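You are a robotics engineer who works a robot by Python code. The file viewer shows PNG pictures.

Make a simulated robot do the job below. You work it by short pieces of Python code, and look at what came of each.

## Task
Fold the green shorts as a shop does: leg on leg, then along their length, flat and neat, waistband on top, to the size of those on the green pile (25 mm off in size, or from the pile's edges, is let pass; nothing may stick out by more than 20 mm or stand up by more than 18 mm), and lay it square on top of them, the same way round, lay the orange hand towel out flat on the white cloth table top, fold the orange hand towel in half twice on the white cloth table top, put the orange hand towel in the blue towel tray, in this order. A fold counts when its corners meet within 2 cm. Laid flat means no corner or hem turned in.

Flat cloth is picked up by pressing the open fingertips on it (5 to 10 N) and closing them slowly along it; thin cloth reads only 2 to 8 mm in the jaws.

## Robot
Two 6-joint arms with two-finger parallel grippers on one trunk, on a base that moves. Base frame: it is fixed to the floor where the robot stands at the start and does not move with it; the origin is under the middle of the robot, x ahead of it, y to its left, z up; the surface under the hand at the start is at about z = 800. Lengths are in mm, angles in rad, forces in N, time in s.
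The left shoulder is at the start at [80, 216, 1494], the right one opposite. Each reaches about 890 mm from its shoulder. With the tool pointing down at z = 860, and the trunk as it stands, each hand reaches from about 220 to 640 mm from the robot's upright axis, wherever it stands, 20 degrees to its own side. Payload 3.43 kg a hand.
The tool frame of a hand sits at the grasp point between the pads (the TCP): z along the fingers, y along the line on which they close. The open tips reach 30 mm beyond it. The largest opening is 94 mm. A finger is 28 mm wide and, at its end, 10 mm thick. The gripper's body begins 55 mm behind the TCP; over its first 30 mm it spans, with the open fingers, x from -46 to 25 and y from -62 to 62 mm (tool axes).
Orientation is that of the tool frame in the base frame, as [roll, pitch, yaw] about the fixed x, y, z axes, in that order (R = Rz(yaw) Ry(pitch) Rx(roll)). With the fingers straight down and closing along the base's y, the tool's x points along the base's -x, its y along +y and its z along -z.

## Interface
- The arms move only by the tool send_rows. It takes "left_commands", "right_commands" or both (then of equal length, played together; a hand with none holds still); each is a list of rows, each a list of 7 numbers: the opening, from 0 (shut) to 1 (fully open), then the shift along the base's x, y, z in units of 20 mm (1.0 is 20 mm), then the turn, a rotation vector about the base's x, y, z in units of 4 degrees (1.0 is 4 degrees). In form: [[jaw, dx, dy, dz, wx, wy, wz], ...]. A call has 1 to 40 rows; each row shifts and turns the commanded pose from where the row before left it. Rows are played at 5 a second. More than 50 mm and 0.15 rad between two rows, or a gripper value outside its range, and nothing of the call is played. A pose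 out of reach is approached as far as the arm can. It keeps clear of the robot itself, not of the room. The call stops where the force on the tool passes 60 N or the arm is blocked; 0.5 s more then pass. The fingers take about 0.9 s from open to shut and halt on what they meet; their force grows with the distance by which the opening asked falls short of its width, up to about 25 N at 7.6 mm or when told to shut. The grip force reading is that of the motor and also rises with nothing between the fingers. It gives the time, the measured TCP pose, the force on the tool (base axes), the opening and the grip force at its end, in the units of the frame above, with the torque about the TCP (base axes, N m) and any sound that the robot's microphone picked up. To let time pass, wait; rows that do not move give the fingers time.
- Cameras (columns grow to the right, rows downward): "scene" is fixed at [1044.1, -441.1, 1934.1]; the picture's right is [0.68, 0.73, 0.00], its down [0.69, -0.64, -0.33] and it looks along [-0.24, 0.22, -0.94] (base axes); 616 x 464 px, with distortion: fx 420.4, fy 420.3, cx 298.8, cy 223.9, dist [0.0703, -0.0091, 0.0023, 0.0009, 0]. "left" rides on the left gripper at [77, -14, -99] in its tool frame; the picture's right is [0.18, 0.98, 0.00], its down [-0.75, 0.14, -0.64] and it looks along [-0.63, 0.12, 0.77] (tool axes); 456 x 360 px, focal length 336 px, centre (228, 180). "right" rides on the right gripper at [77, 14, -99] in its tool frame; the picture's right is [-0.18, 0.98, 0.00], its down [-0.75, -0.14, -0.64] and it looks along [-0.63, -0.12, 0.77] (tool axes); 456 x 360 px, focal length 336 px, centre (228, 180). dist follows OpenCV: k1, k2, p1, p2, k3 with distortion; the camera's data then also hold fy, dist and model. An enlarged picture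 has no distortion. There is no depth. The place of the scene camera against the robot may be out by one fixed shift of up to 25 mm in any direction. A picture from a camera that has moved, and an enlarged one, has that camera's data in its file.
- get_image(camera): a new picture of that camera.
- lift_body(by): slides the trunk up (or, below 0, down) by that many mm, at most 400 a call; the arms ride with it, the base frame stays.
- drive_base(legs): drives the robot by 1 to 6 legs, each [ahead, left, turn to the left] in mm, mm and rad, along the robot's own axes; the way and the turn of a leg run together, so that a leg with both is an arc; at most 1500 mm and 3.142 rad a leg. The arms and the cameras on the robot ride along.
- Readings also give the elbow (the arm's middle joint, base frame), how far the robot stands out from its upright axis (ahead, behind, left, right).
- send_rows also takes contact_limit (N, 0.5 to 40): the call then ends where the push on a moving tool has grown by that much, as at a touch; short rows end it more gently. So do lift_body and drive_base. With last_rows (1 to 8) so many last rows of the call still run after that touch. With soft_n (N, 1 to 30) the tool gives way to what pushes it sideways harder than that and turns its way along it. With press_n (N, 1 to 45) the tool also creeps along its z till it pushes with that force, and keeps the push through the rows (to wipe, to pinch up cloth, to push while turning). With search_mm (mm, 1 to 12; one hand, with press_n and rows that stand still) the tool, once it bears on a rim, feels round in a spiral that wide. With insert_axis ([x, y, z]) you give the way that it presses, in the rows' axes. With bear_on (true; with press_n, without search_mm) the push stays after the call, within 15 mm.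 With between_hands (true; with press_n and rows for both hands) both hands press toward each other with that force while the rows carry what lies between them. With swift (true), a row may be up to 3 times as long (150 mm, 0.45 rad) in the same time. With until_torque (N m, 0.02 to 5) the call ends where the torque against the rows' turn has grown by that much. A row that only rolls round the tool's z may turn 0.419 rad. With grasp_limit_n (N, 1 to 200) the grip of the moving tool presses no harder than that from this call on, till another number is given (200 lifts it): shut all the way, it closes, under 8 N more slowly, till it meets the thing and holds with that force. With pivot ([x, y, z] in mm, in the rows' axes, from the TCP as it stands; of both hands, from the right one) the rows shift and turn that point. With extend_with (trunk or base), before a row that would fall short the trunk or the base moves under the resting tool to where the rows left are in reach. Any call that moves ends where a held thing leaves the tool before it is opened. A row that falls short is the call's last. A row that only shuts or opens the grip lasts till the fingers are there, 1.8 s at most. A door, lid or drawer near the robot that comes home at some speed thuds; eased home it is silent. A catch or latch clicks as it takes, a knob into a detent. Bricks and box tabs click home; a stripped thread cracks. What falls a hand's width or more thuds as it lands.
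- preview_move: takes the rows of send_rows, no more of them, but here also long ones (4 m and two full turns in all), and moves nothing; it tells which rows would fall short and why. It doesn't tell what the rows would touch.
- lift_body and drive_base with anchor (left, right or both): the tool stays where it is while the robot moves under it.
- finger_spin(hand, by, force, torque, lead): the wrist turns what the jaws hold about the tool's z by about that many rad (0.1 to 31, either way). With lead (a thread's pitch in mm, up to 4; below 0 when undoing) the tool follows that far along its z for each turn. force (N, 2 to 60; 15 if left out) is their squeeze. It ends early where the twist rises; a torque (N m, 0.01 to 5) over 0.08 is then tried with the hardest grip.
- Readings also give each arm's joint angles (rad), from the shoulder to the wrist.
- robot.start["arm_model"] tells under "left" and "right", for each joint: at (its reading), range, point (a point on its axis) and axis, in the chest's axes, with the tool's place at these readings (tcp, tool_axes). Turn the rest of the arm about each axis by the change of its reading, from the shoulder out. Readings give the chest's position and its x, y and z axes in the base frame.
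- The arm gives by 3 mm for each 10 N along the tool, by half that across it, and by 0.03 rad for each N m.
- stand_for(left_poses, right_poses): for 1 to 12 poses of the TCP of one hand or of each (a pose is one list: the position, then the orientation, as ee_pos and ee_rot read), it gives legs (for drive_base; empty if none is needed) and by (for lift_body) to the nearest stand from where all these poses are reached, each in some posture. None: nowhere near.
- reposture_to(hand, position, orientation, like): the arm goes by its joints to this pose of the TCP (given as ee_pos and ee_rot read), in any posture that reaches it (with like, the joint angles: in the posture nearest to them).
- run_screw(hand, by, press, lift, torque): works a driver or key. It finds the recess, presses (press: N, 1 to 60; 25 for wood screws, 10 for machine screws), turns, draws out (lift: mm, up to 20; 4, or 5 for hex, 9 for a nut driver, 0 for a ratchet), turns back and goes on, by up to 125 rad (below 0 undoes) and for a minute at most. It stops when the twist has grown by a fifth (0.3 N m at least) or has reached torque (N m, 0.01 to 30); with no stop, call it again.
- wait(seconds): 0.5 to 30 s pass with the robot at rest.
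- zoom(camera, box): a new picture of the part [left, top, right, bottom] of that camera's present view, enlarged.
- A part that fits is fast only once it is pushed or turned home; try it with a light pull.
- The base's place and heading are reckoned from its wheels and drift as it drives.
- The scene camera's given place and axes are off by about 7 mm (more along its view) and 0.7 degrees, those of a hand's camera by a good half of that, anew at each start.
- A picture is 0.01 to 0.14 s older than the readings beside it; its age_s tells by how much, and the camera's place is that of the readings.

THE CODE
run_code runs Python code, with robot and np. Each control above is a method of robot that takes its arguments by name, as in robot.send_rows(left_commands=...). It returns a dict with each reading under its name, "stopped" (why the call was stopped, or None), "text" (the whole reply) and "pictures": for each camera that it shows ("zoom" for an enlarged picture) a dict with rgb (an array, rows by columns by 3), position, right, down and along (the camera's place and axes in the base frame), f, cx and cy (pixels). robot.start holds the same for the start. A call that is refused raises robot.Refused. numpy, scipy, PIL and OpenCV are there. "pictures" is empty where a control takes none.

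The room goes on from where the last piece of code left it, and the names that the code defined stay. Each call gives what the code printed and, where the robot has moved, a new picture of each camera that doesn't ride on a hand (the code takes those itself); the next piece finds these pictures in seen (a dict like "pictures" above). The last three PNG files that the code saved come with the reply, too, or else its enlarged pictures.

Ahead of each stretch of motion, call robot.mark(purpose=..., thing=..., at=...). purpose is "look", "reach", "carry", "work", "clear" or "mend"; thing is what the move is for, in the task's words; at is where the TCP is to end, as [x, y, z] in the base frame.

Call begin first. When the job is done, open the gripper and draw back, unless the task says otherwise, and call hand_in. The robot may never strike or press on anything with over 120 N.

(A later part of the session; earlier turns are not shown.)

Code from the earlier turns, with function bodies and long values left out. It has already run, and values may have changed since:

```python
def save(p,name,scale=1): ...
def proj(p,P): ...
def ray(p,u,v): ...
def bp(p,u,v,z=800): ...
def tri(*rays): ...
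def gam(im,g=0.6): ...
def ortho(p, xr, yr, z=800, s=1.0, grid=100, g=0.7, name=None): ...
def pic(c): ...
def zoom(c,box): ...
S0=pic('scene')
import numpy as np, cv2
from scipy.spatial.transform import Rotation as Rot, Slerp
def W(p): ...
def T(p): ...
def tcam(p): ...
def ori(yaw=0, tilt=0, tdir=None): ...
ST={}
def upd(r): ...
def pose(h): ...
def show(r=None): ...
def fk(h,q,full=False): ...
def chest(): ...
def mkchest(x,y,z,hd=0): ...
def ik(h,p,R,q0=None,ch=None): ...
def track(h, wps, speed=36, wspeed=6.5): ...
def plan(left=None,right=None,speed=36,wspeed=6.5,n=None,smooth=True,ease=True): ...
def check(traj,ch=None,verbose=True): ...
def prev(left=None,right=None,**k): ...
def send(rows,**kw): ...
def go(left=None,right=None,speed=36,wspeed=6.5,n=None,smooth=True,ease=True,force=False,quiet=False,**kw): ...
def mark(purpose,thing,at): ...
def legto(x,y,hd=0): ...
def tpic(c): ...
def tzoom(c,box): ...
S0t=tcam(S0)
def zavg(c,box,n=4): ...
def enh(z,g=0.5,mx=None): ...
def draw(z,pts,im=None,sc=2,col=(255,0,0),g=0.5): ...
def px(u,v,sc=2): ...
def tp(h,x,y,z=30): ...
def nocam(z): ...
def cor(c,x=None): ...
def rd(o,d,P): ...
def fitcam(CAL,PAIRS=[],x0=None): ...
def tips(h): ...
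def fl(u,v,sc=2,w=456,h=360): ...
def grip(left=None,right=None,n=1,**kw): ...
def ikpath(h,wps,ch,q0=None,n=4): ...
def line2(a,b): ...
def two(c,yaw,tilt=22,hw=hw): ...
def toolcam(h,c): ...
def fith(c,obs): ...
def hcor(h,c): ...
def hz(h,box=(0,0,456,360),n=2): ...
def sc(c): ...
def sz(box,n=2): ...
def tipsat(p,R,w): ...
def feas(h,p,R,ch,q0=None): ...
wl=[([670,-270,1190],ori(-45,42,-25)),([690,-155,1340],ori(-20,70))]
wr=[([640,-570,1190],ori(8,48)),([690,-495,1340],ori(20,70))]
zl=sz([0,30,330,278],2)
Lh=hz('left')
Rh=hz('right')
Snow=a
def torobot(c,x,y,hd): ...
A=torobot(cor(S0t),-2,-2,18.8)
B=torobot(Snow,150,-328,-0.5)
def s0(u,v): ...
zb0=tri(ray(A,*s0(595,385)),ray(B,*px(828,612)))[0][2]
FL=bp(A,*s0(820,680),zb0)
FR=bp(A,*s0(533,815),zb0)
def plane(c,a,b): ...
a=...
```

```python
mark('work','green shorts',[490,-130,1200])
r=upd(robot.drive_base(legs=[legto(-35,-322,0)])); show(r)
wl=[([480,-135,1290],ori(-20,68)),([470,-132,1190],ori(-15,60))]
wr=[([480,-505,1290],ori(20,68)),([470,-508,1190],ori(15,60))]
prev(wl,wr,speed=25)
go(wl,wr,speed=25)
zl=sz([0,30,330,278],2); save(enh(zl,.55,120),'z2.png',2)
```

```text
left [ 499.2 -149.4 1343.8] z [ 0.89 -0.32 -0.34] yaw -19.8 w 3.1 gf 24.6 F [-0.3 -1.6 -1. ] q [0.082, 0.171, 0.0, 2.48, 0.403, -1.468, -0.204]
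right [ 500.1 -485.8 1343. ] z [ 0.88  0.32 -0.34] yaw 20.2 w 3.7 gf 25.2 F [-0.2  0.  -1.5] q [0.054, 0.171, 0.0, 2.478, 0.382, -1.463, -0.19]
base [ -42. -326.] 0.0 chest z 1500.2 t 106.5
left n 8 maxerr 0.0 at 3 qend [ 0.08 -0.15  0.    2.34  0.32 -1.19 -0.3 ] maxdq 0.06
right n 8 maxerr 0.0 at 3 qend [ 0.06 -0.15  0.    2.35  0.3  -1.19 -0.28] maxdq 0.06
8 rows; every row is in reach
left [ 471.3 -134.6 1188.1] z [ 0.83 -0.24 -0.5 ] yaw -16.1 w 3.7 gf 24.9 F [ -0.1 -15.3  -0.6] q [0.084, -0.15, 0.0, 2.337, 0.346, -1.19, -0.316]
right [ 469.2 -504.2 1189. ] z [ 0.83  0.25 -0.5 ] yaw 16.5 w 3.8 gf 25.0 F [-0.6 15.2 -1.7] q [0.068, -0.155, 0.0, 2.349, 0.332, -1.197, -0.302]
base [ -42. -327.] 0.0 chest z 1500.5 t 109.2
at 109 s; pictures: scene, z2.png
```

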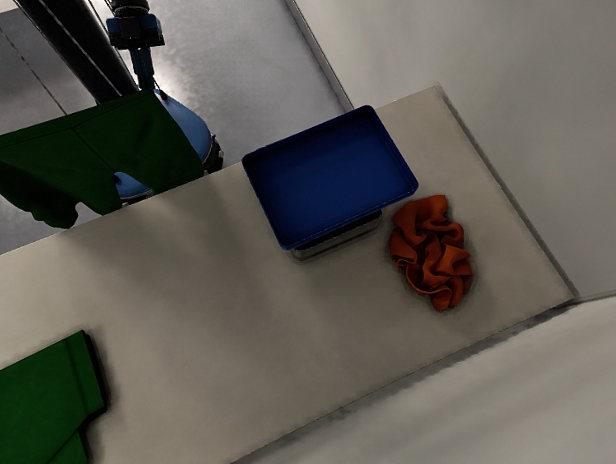

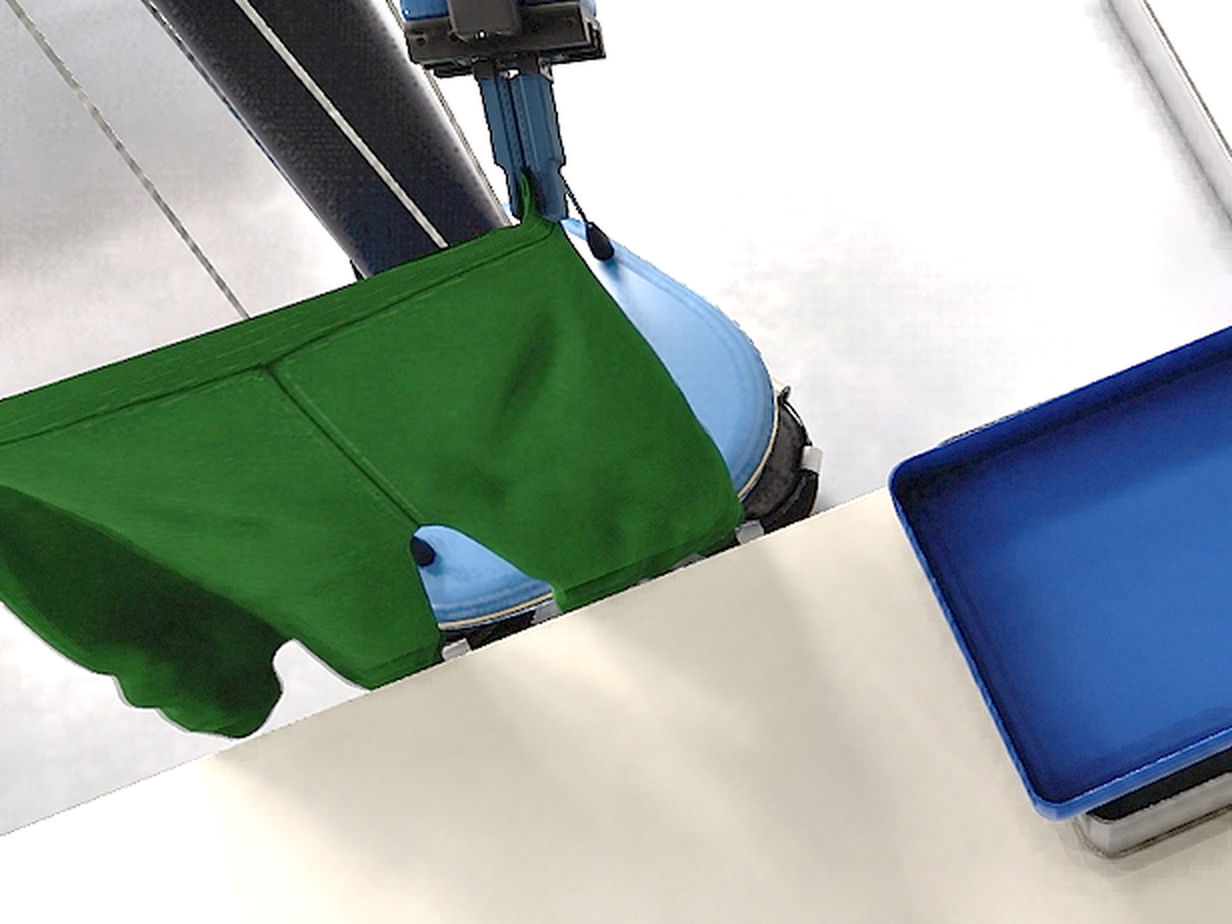

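```python
mark('work','green shorts',[975,-140,850])
wl=[([520,-140,1130],ori(-14,55)),([610,-140,1000],ori(-12,40))]
wr=[([520,-499,1130],ori(14,55)),([610,-499,1000],ori(12,40))]
go(wl,wr,speed=25)
r=upd(robot.lift_body(by=-100))
zl=sz([0,100,300,325],2); save(enh(zl,.55,140),'z2.png',2)
```

```text
left [ 610.9 -140.6 1001.8] z [ 0.63 -0.13 -0.77] yaw -11.9 w 3.5 gf 25.4 F [  0.3 -11.5  -1.1] q [-0.016, 0.239, 0.0, 1.454, 0.148, -1.009, -0.229]
right [ 610.1 -500.9  999.1] z [ 0.63  0.13 -0.76] yaw 11.6 w 3.8 gf 25.8 F [-0.4 12.6 -1. ] q [-0.028, 0.237, 0.0, 1.447, 0.127, -0.99, -0.206]
base [ -42. -327.] 0.0 chest z 1500.5 t 112.5
at 115 s; pictures: scene, z2.png
```

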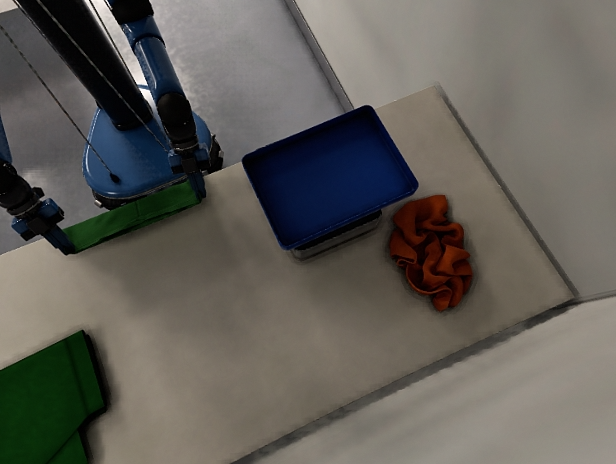

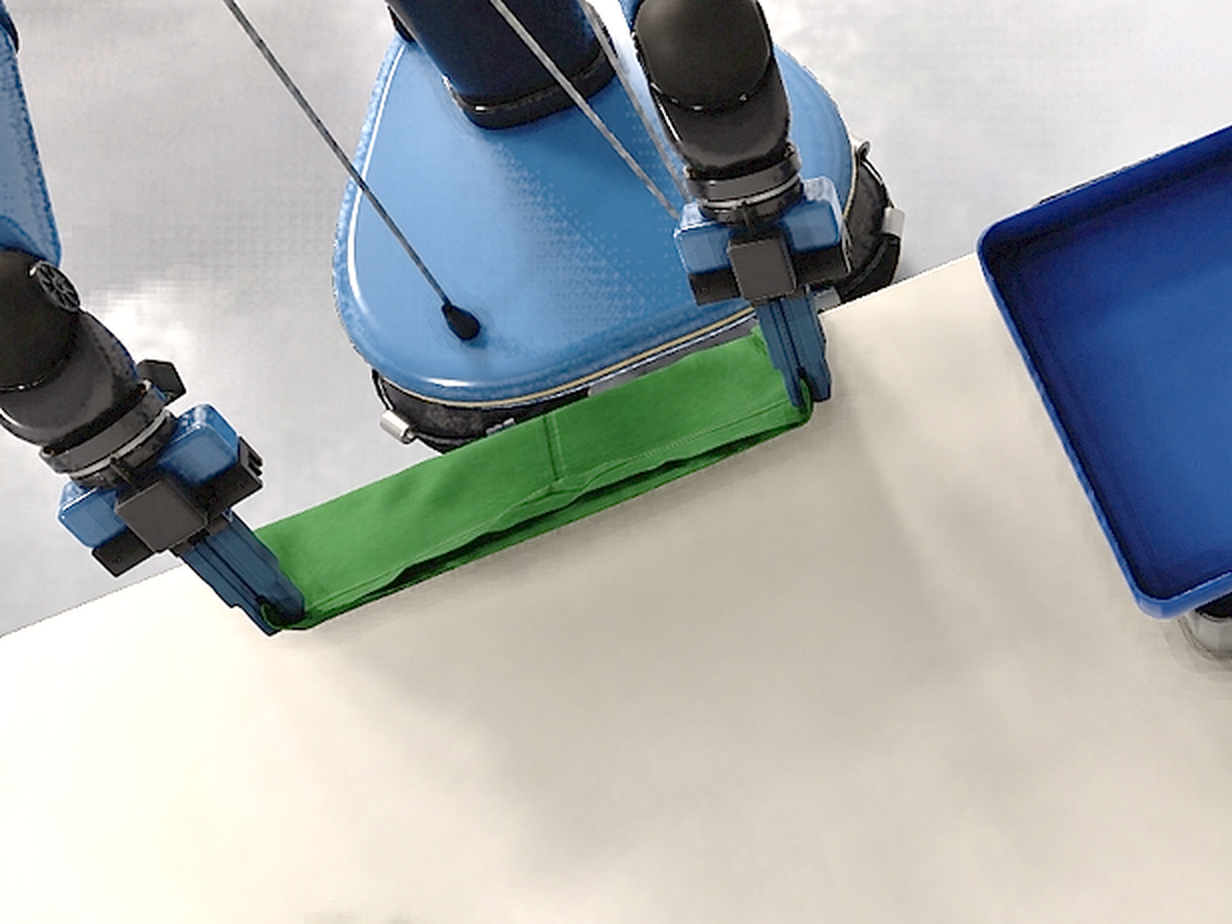

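```python
r=upd(robot.drive_base(legs=[legto(295,-320,0)])); show(r)
zl=sz([0,150,330,400],2); save(enh(zl,.55,140),'z2.png',2)
ortho(dict(zl,rgb=enh(zl,.55,140)),(450,1100),(-750,100),805,1.3,grid=50,g=1,name='o.png');
```

```text
left [ 968.7 -136.9  902.6] z [ 0.63 -0.13 -0.77] yaw -12.1 w 3.5 gf 24.9 F [ -0.5 -12.   -1.1] q [-0.016, 0.241, 0.0, 1.45, 0.148, -1.007, -0.229]
right [ 968.9 -496.2  898.4] z [ 0.63  0.12 -0.76] yaw 11.3 w 3.8 gf 25.2 F [-0.1 11.4 -0.6] q [-0.026, 0.237, 0.0, 1.443, 0.127, -0.988, -0.208]
base [ 317. -318.] -0.1 chest z 1401.4 t 119.6
at 120 s; pictures: scene, z2.png, o.png
```

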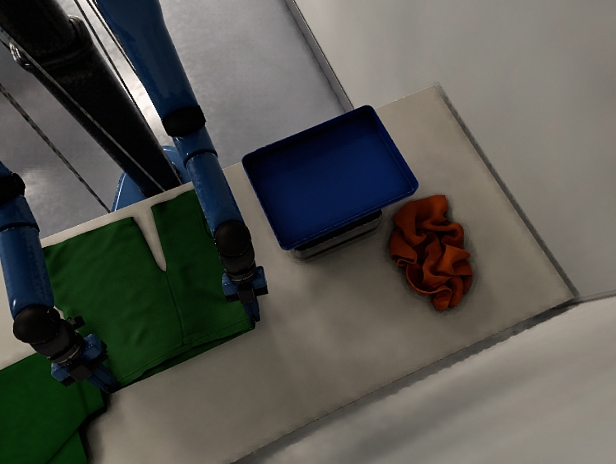

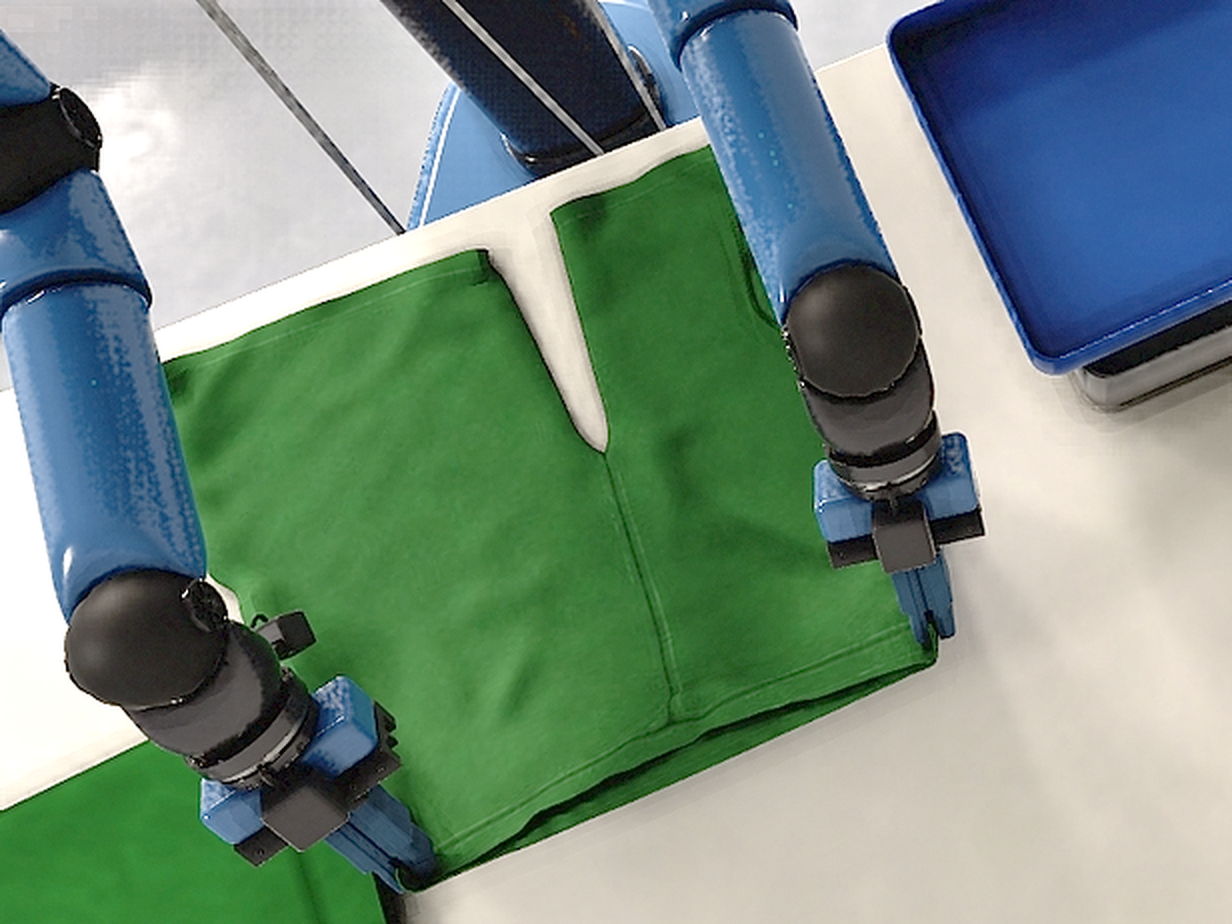

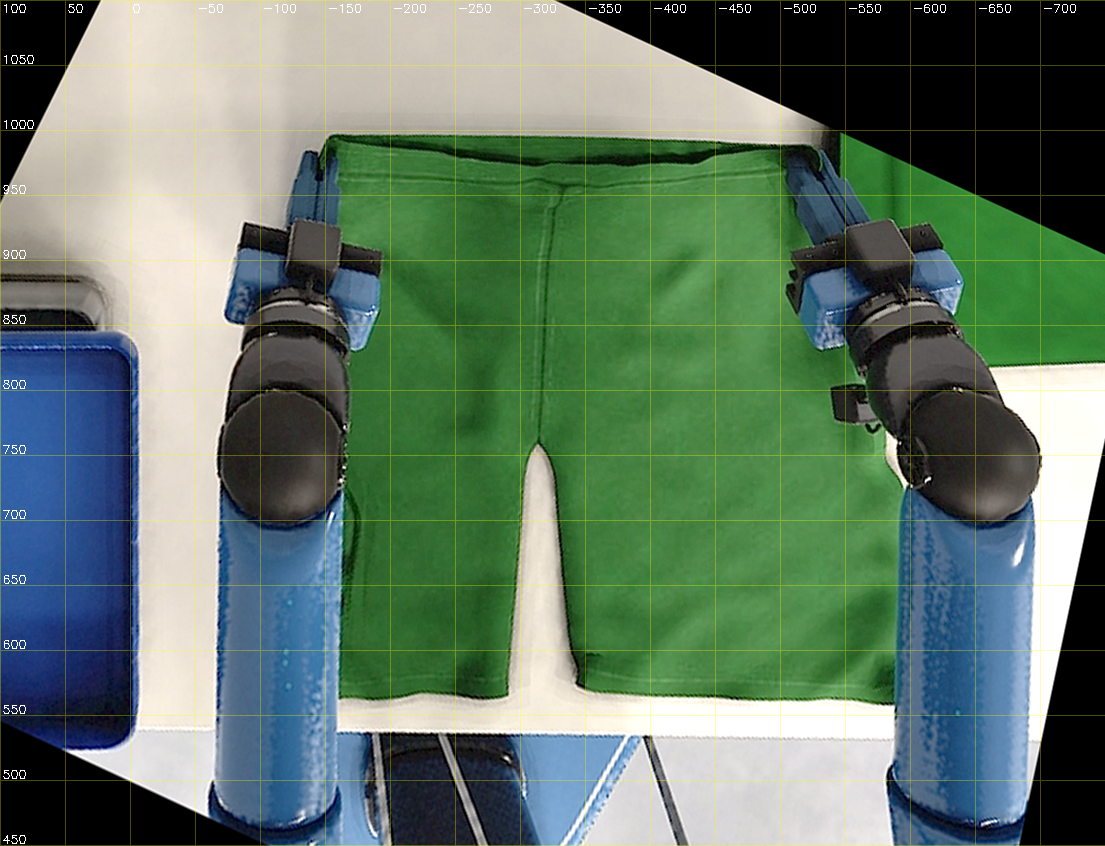

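```python
mark('work','green shorts',[992,-139,838])
wl=[([985,-140,860],ori(-10,33)),([993,-141,838],ori(-8,30))]
wr=[([985,-491,860],ori(10,33)),([993,-490,838],ori(8,30))]
prev(wl,wr,speed=18)
go(wl,wr,speed=18)
mark('clear','green shorts',[700,30,1020])
grip(left=0.3,n=1)
go([([990,-128,900],ori(-8,28),0.35),([720,-20,1010],ori(-35,12),0.55)])
zl=sz([0,150,330,400],2); save(enh(zl,.55,140),'z2.png',2)
ortho(dict(zl,rgb=enh(zl,.55,140)),(450,1100),(-750,100),805,1.3,grid=50,g=1,name='o.png');
Lh=hz('left'); save(enh(Lh,0.55,170)[::-1,::-1],'z1.png',2)
```

```text
left n 6 maxerr 0.0 at 4 qend [-0.05  0.42  0.    1.04  0.06 -0.94 -0.11] maxdq 0.09
right n 6 maxerr 0.0 at 5 qend [-0.06  0.43  0.    1.03  0.05 -0.94 -0.1 ] maxdq 0.09
6 rows; every row is in reach
left [ 993.2 -141.9  837.7] z [ 0.49 -0.08 -0.87] yaw -8.2 w 3.2 gf 24.9 F [-0.6 -4.7  1.1] q [-0.049, 0.422, 0.0, 1.044, 0.061, -0.944, -0.113]
right [ 992.  -490.5  838.9] z [ 0.49  0.08 -0.87] yaw 8.6 w 3.4 gf 24.9 F [-0.2  4.9  0. ] q [-0.054, 0.421, 0.0, 1.049, 0.066, -0.948, -0.117]
base [ 317. -318.] -0.1 chest z 1401.1 t 121.1
left [ 993.8 -142.1  837.7] z [ 0.49 -0.08 -0.87] yaw -8.4 w 28.4 gf 0.0 F [-0.1  0.3  0.6] q [-0.045, 0.422, 0.0, 1.042, 0.07, -0.944, -0.124]
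right [ 993.  -490.1  839. ] z [ 0.49  0.07 -0.87] yaw 8.2 w 3.4 gf 25.2 F [-0.7  0.7  0.2] q [-0.054, 0.422, 0.0, 1.049, 0.058, -0.949, -0.112]
base [ 317. -318.] -0.1 chest z 1401.1 t 122.5
left n 12 maxerr 18.5 at 12 qend [ 0.36 -0.06  0.    2.28  0.2  -2.01 -0.86] maxdq 0.15
Traceback (most recent call last):
  File "code50", line 9, in <module>
    go([([990,-128,900],ori(-8,28),0.35),([720,-20,1010],ori(-35,12),0.55)])
    ~~^^^^^^^^^^^^^^^^^^^^^^^^^^^^^^^^^^^^^^^^^^^^^^^^^^^^^^^^^^^^^^^^^^^^^^
RuntimeError: not reachable; nothing moved
at 123 s; pictures: scene
```

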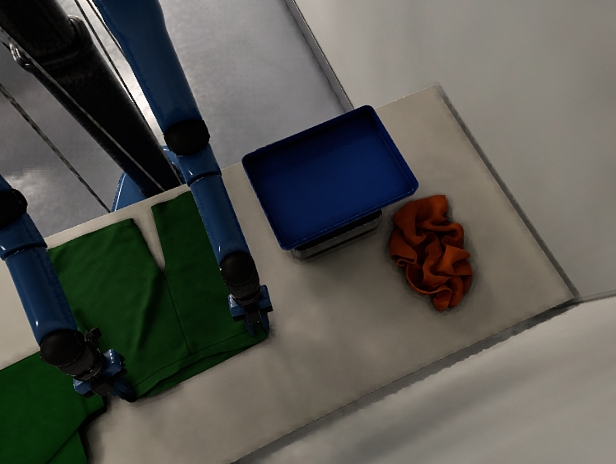

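```python
mark('reach','green shorts',[590,-100,935])
wl=[([985,-130,900],ori(-8,28),0.35),([570,-100,945],ori(0,12),0.55)]
prev(wl)
go(wl)
zl=sz([0,150,330,400],2); save(enh(zl,.55,140),'z2.png',2)
ortho(dict(zl,rgb=enh(zl,.55,140)),(450,1100),(-750,100),805,1.3,grid=50,g=1,name='o.png');
Lh=hz('left'); save(enh(Lh,0.55,170)[::-1,::-1],'z1.png',2)
```

```text
left n 15 maxerr 0.0 at 7 qend [ 0.02 -0.64  0.    2.51  0.   -1.66 -0.02] maxdq 0.15
15 rows; every row is in reach
left [569.7 -97.9 942.9] z [ 0.21  0.01 -0.98] yaw 0.4 w 51.6 gf 0.0 F [ 0.2  0.6 -0.2] q [0.016, -0.637, 0.0, 2.499, -0.007, -1.651, -0.007]
right [ 993.8 -491.7  839.8] z [ 0.49  0.07 -0.87] yaw 8.2 w 3.4 gf 25.1 F [-0.3  0.2  0.7] q [-0.056, 0.422, 0.0, 1.049, 0.058, -0.951, -0.11]
base [ 317. -318.] -0.1 chest z 1401.1 t 126.5
at 126 s; pictures: scene, z2.png, o.png, z1.png
```

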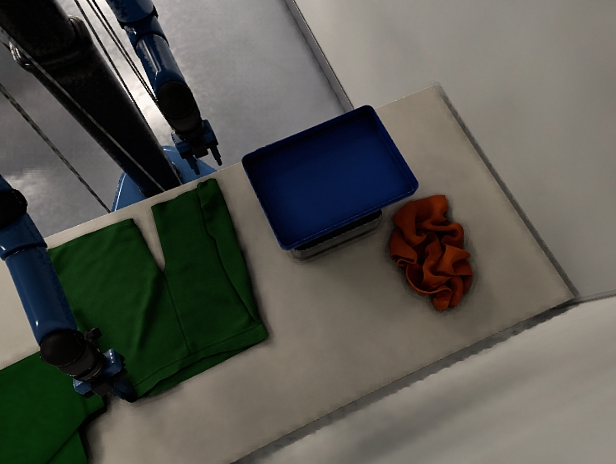

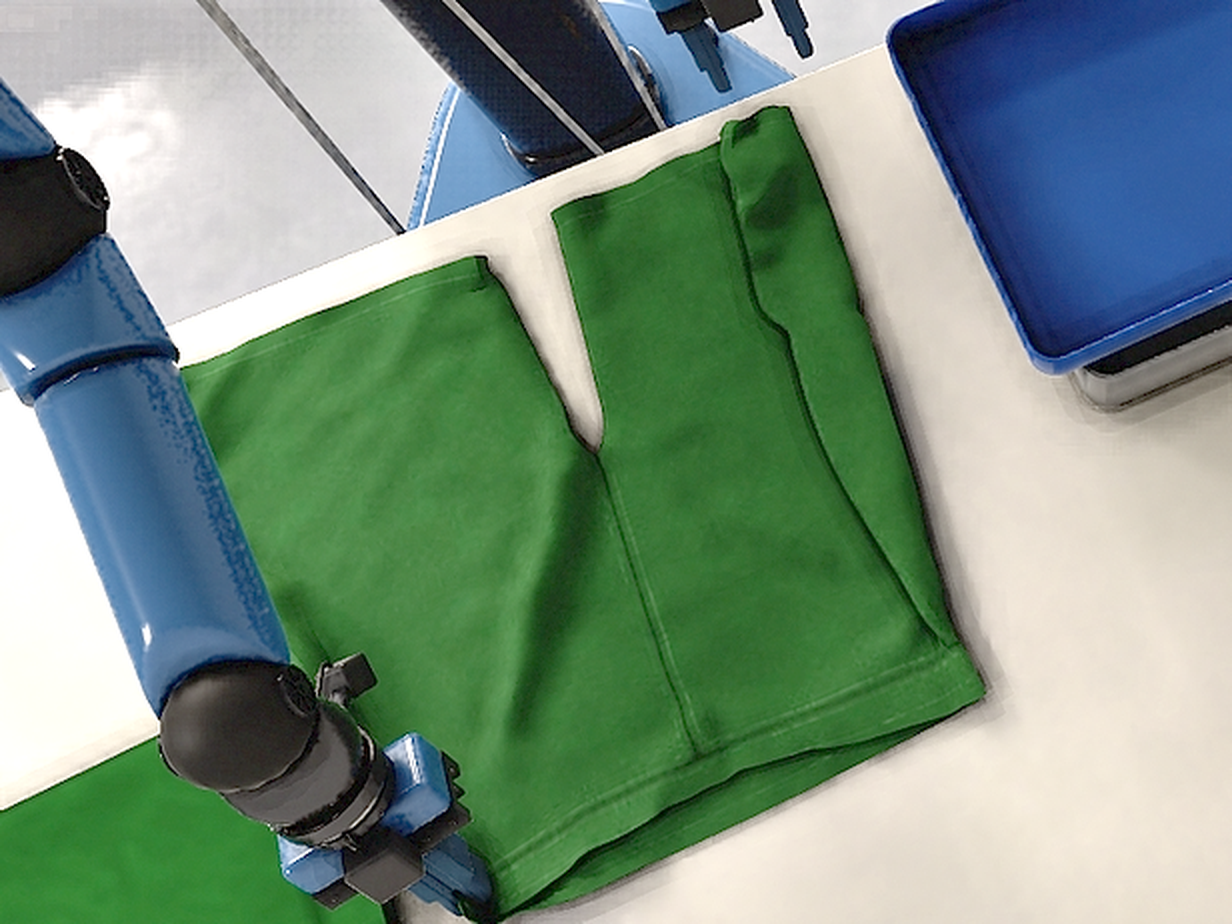

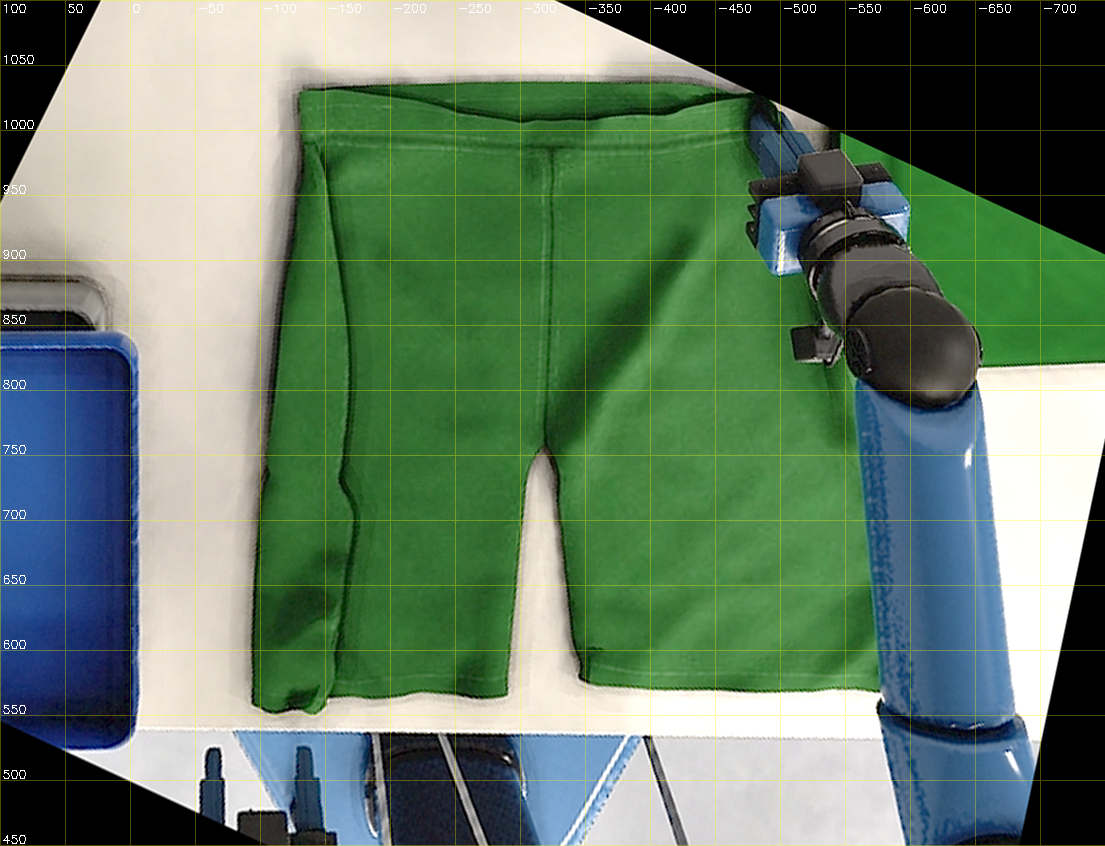

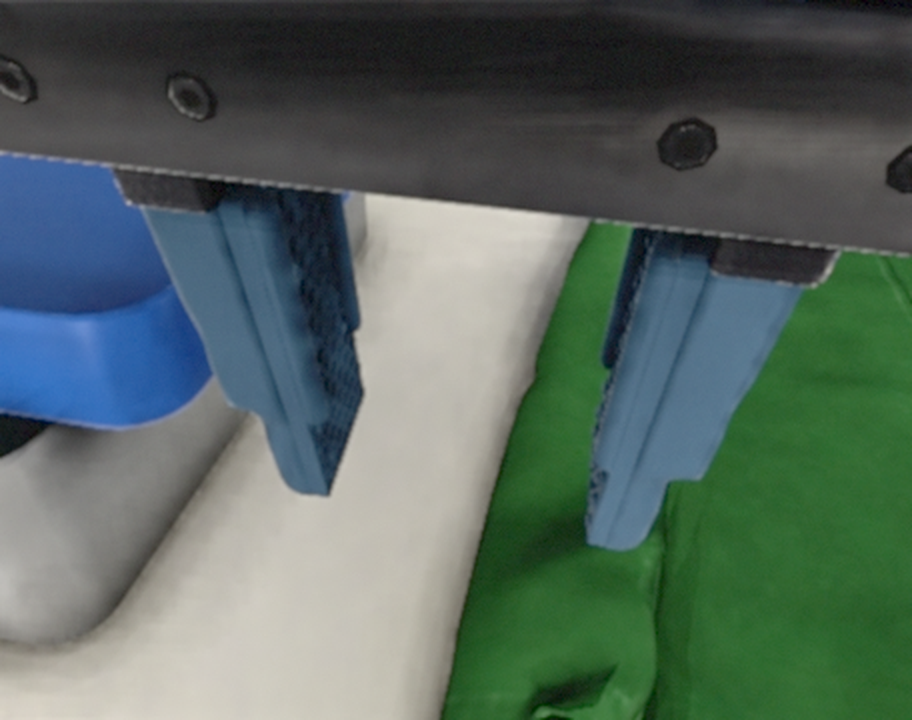

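```python
a=sz([150,135,290,240],3); save(draw(a,tips('left'),g=0.6),'z1.png'); Sf=a
a=sz([110,300,290,435],3); save(draw(a,tips('right'),g=0.5),'z2.png'); Sw=a
a=sz([170,170,260,238],3); save(enh(a,.6,80),'z3.png',2); Sf2=a
```

```text
at 126 s; pictures: z1.png, z2.png, z3.png
```

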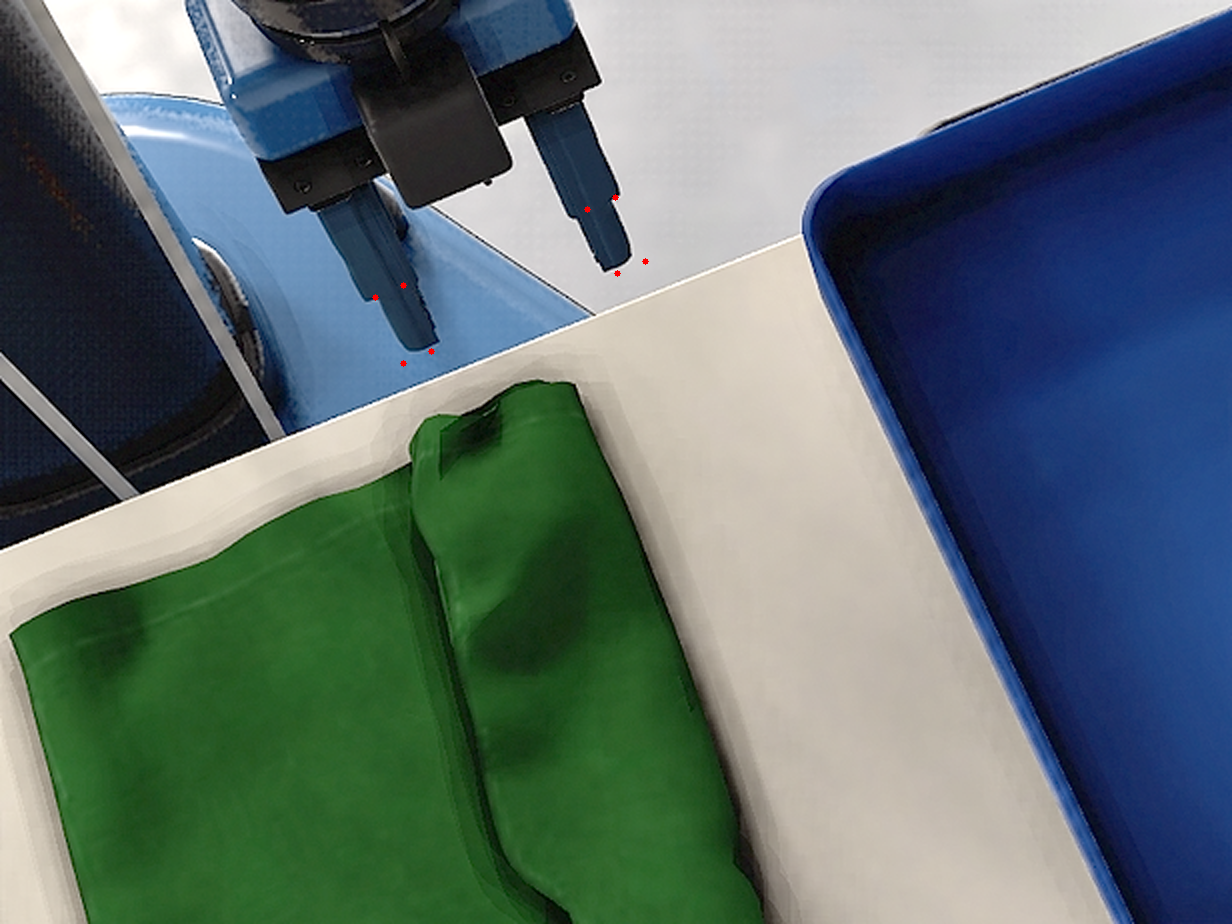

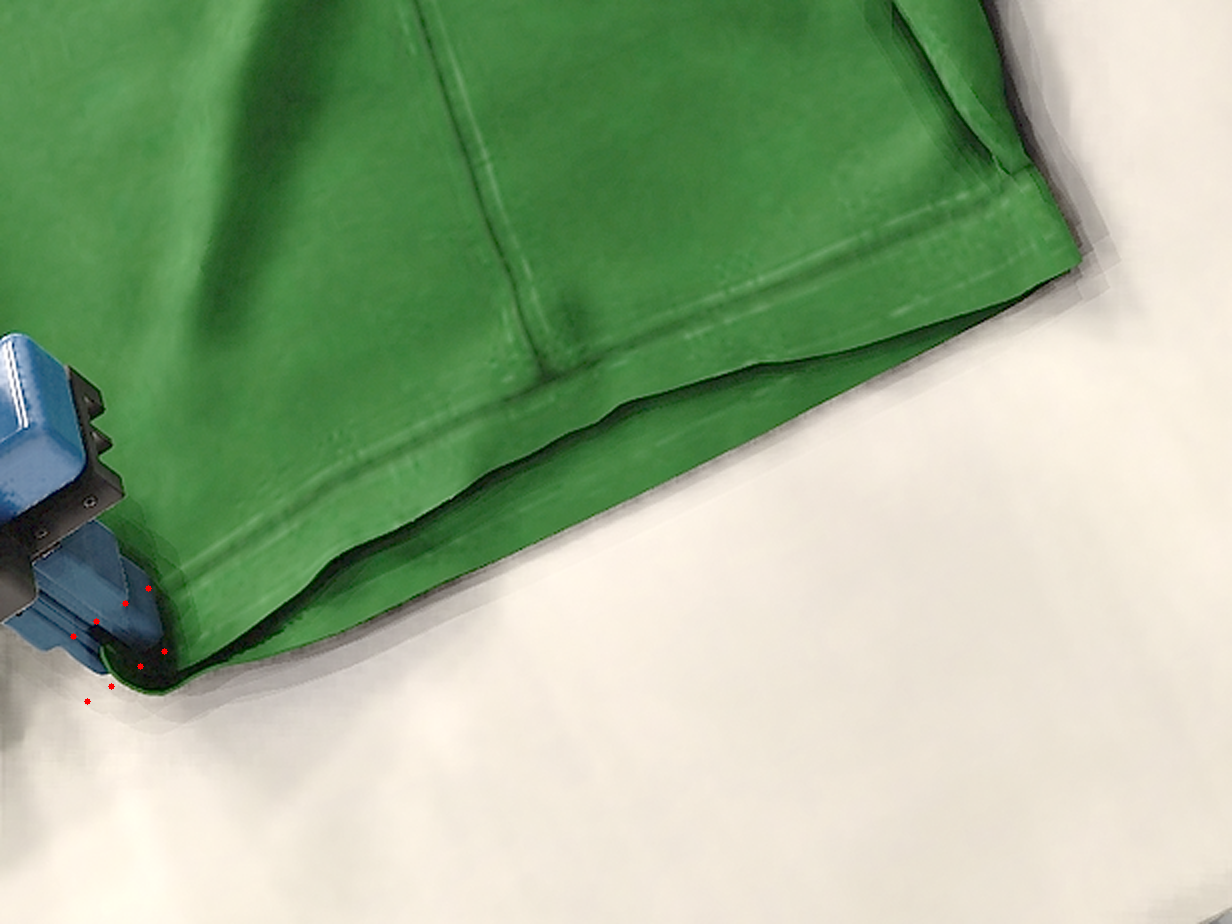

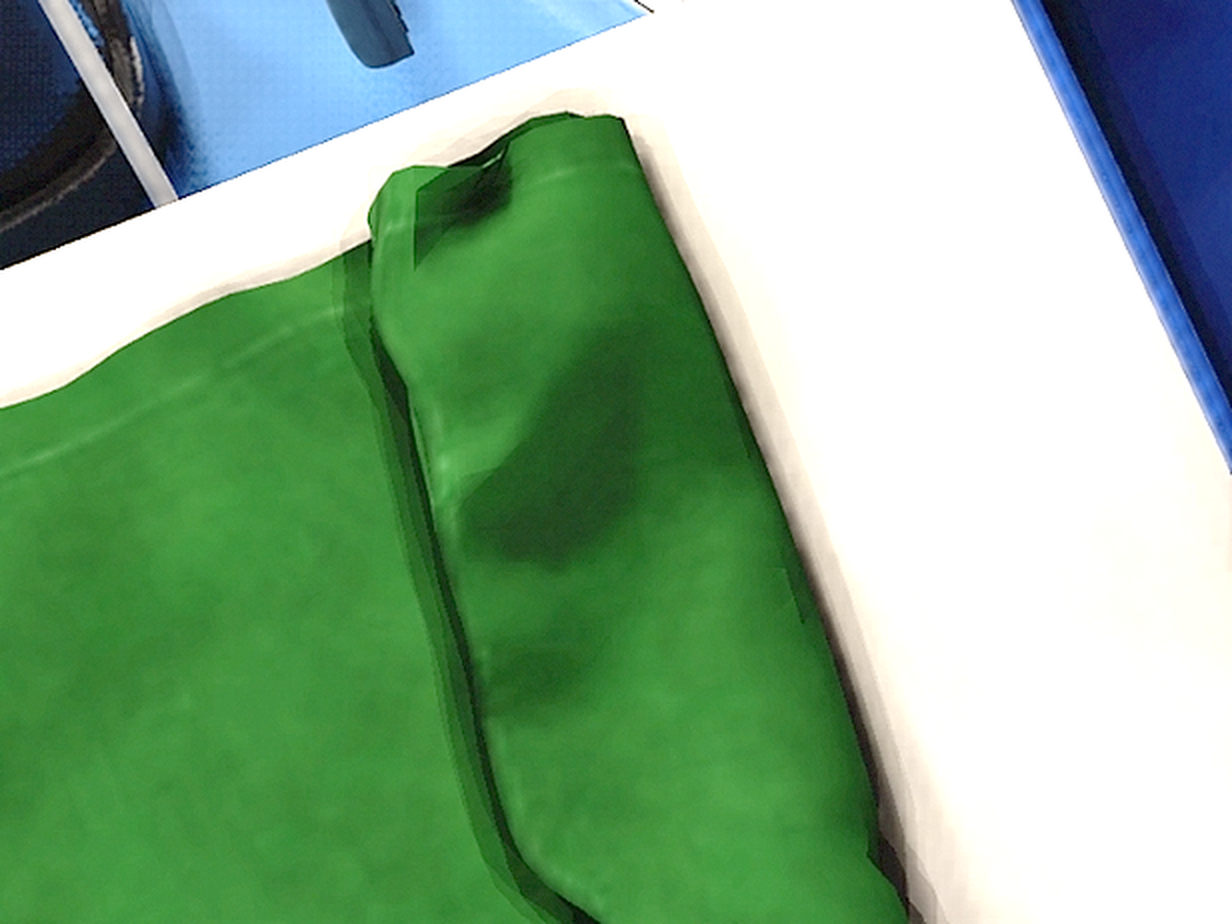

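```python
DR=np.array([5.5,-5,0])
Sf2=sz([170,170,260,238],2)
for uv in[(372,215),(378,330),(420,420),(447,560),(480,720),(520,865)]: print(uv,bp(Sf2,*px(*uv),810).round(0))
for uv in[(625,120),(720,350),(830,660),(875,850)]: print('fold',uv,bp(Sf2,*px(*uv),805).round(0))
print([bp(Lh,*fl(*uv),810).round(0) for uv in[(655,700),(652,620),(665,545)]],[bp(Lh,*fl(*uv),805).round(0) for uv in[(445,715),(490,510),(533,375)]])
RF=ori(0,14,90); tipF=np.array([655,-150,812.]); gF=tipF-30*RF[:,2]
print(RF[:,2]); prev([(gF+[-10,0,40],RF,0.45),(gF,RF,0.45)])
```

```text
(372, 215) [ 564. -149.  810.]
(378, 330) [ 589. -157.  810.]
(420, 420) [ 612. -156.  810.]
(447, 560) [ 644. -162.  810.]
(480, 720) [ 679. -168.  810.]
(520, 865) [ 712. -172.  810.]
fold (625, 120) [563. -92. 805.]
fold (720, 350) [621. -93. 805.]
fold (830, 660) [695. -98. 805.]
fold (875, 850) [ 738. -105.  805.]
[array([ 590., -157.,  810.]), array([ 617., -157.,  810.]), array([ 649., -163.,  810.])] [array([575., -94., 805.]), array([656., -96., 805.]), array([ 744., -105.,  805.])]
[ 1.48134438e-17  2.41921896e-01 -9.70295726e-01]
left n 6 maxerr 0.0 at 1 qend [-0.39 -0.22  0.    1.91 -0.23 -1.78  0.35] maxdq 0.16
6 rows; every row is in reach
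at 126 s; pictures: scene, 266_zoom.png, 267_zoom.png
```

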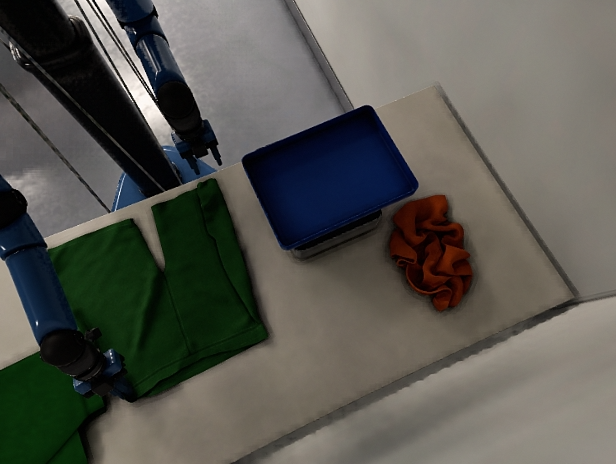

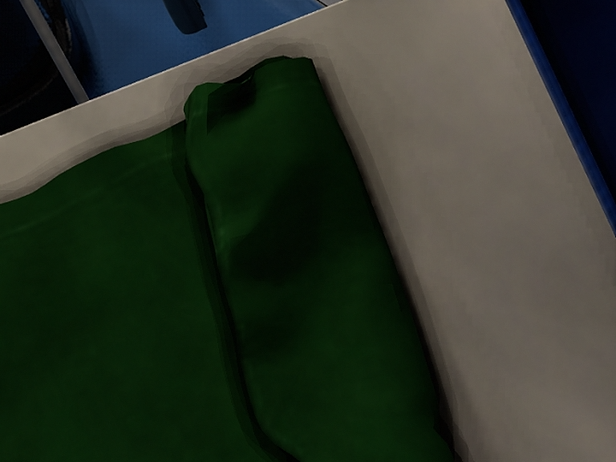

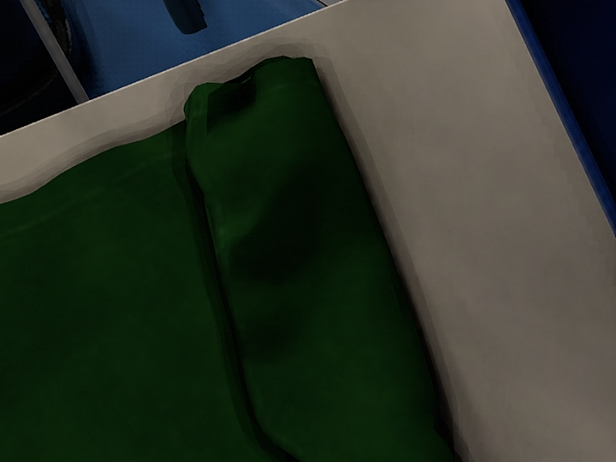

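```python
RF=ori(-6,10,84); zF=RF[:,2]; tipF=np.array([668,-150,812.]); gF=tipF-30*zF
mark('reach','green shorts',gF)
go([(gF+[-15,0,45],RF,0.45),(gF+[0,0,4],RF,0.45)],speed=26,quiet=True)
r=go([(gF+[0,0,-12],RF,0.45)],speed=3,ease=False,contact_limit=2)
Lz3=hz('left',(80,0,380,237),2); save(enh(Lz3,.6)[::-1,::-1],'z1.png',2)
```

```text
STOPPED: stopped in row 5 (left hand): the force on the tool changed by as much as was asked; the commanded pose now lies on the row's line, as far along as the tool got
left [ 668.6 -156.1  837. ] z [ 0.02  0.17 -0.99] yaw -6.1 w 42.2 gf 0.1 F [-0.   0.6  1.5] q [-0.323, -0.211, 0.0, 1.901, -0.169, -1.723, 0.195]
right [ 993.9 -491.7  839.7] z [ 0.49  0.07 -0.87] yaw 8.2 w 3.4 gf 25.4 F [0.2 0.7 0.6] q [-0.056, 0.422, 0.0, 1.049, 0.058, -0.951, -0.11]
base [ 317. -318.] -0.1 chest z 1401.1 t 130.1
at 130 s; pictures: scene, z1.png
```

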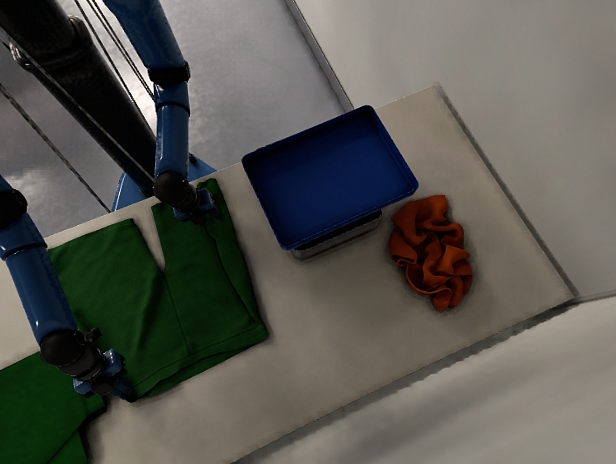

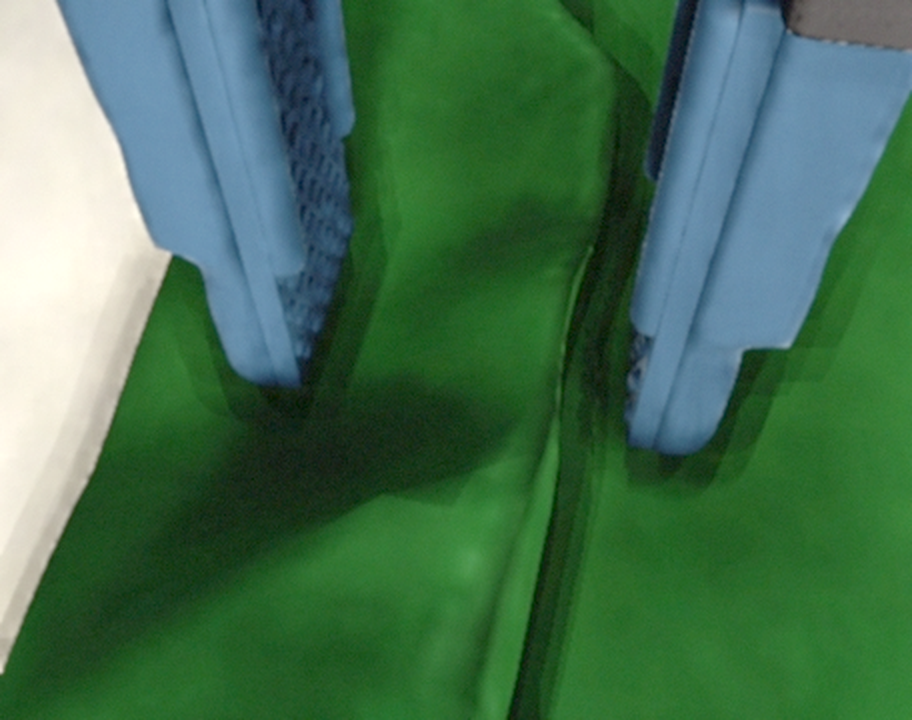

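```python
grip(left=0,n=2)
Lz3=hz('left',(80,0,380,237),2); save(enh(Lz3,.6)[::-1,::-1],'z1.png',2)
```

```text
left [ 668.7 -156.   837.3] z [ 0.02  0.17 -0.99] yaw -6.1 w 3.2 gf 6.5 F [ 0.  -0.1  0.8] q [-0.323, -0.211, 0.0, 1.902, -0.169, -1.724, 0.195]
right [ 993.9 -491.7  839.7] z [ 0.49  0.07 -0.87] yaw 8.2 w 3.4 gf 25.2 F [-0.6  1.5 -0.1] q [-0.056, 0.422, 0.0, 1.049, 0.058, -0.951, -0.11]
base [ 317. -318.] -0.1 chest z 1401.1 t 136.0
at 136 s; pictures: scene, z1.png
```

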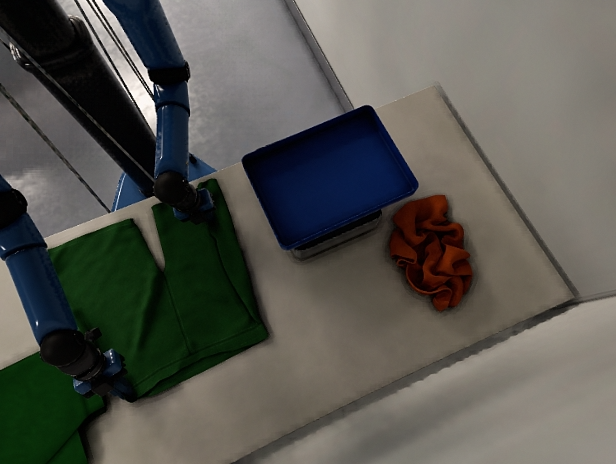

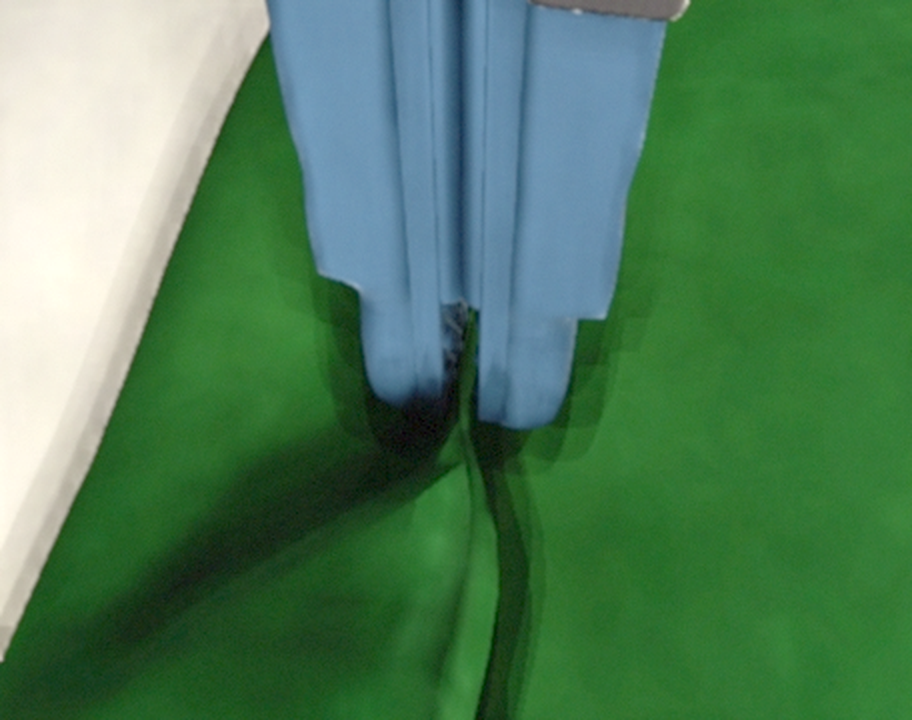

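```python
def tw(tip,R,jaw=None): return (np.array(tip,float)-30*R[:,2],R,jaw)
wl=[tw([668,-140,845],ori(-6,14,84)),tw([668,-100,866],ori(-6,20,84)),tw([668,-58,848],ori(-5,28,85)),tw([668,-36,818],ori(-4,33,86))]
mark('work','green shorts',wl[-1][0])
prev(wl,speed=16)
go(wl,speed=16)
zl=sz([0,150,330,400],2); save(enh(zl,.55,140),'z2.png',2)
Lh=hz('left'); save(enh(Lh,0.55,170)[::-1,::-1],'z1.png',2)
```

```text
left n 12 maxerr 0.0 at 8 qend [-0.23 -0.24  0.    1.85 -0.57 -1.69  0.12] maxdq 0.05
12 rows; every row is in reach
left [667.1 -53.2 843.8] z [ 0.04  0.54 -0.84] yaw -4.2 w 2.8 gf 5.5 F [ 0.6 -1.6 -1.1] q [-0.229, -0.244, 0.0, 1.857, -0.569, -1.691, 0.112]
right [ 994.  -491.6  839.6] z [ 0.49  0.07 -0.87] yaw 8.3 w 3.4 gf 24.7 F [-0.2  0.9  0.8] q [-0.056, 0.422, 0.0, 1.049, 0.058, -0.951, -0.112]
base [ 317. -318.] -0.1 chest z 1401.1 t 139.0
at 139 s; pictures: scene, z2.png, z1.png
```

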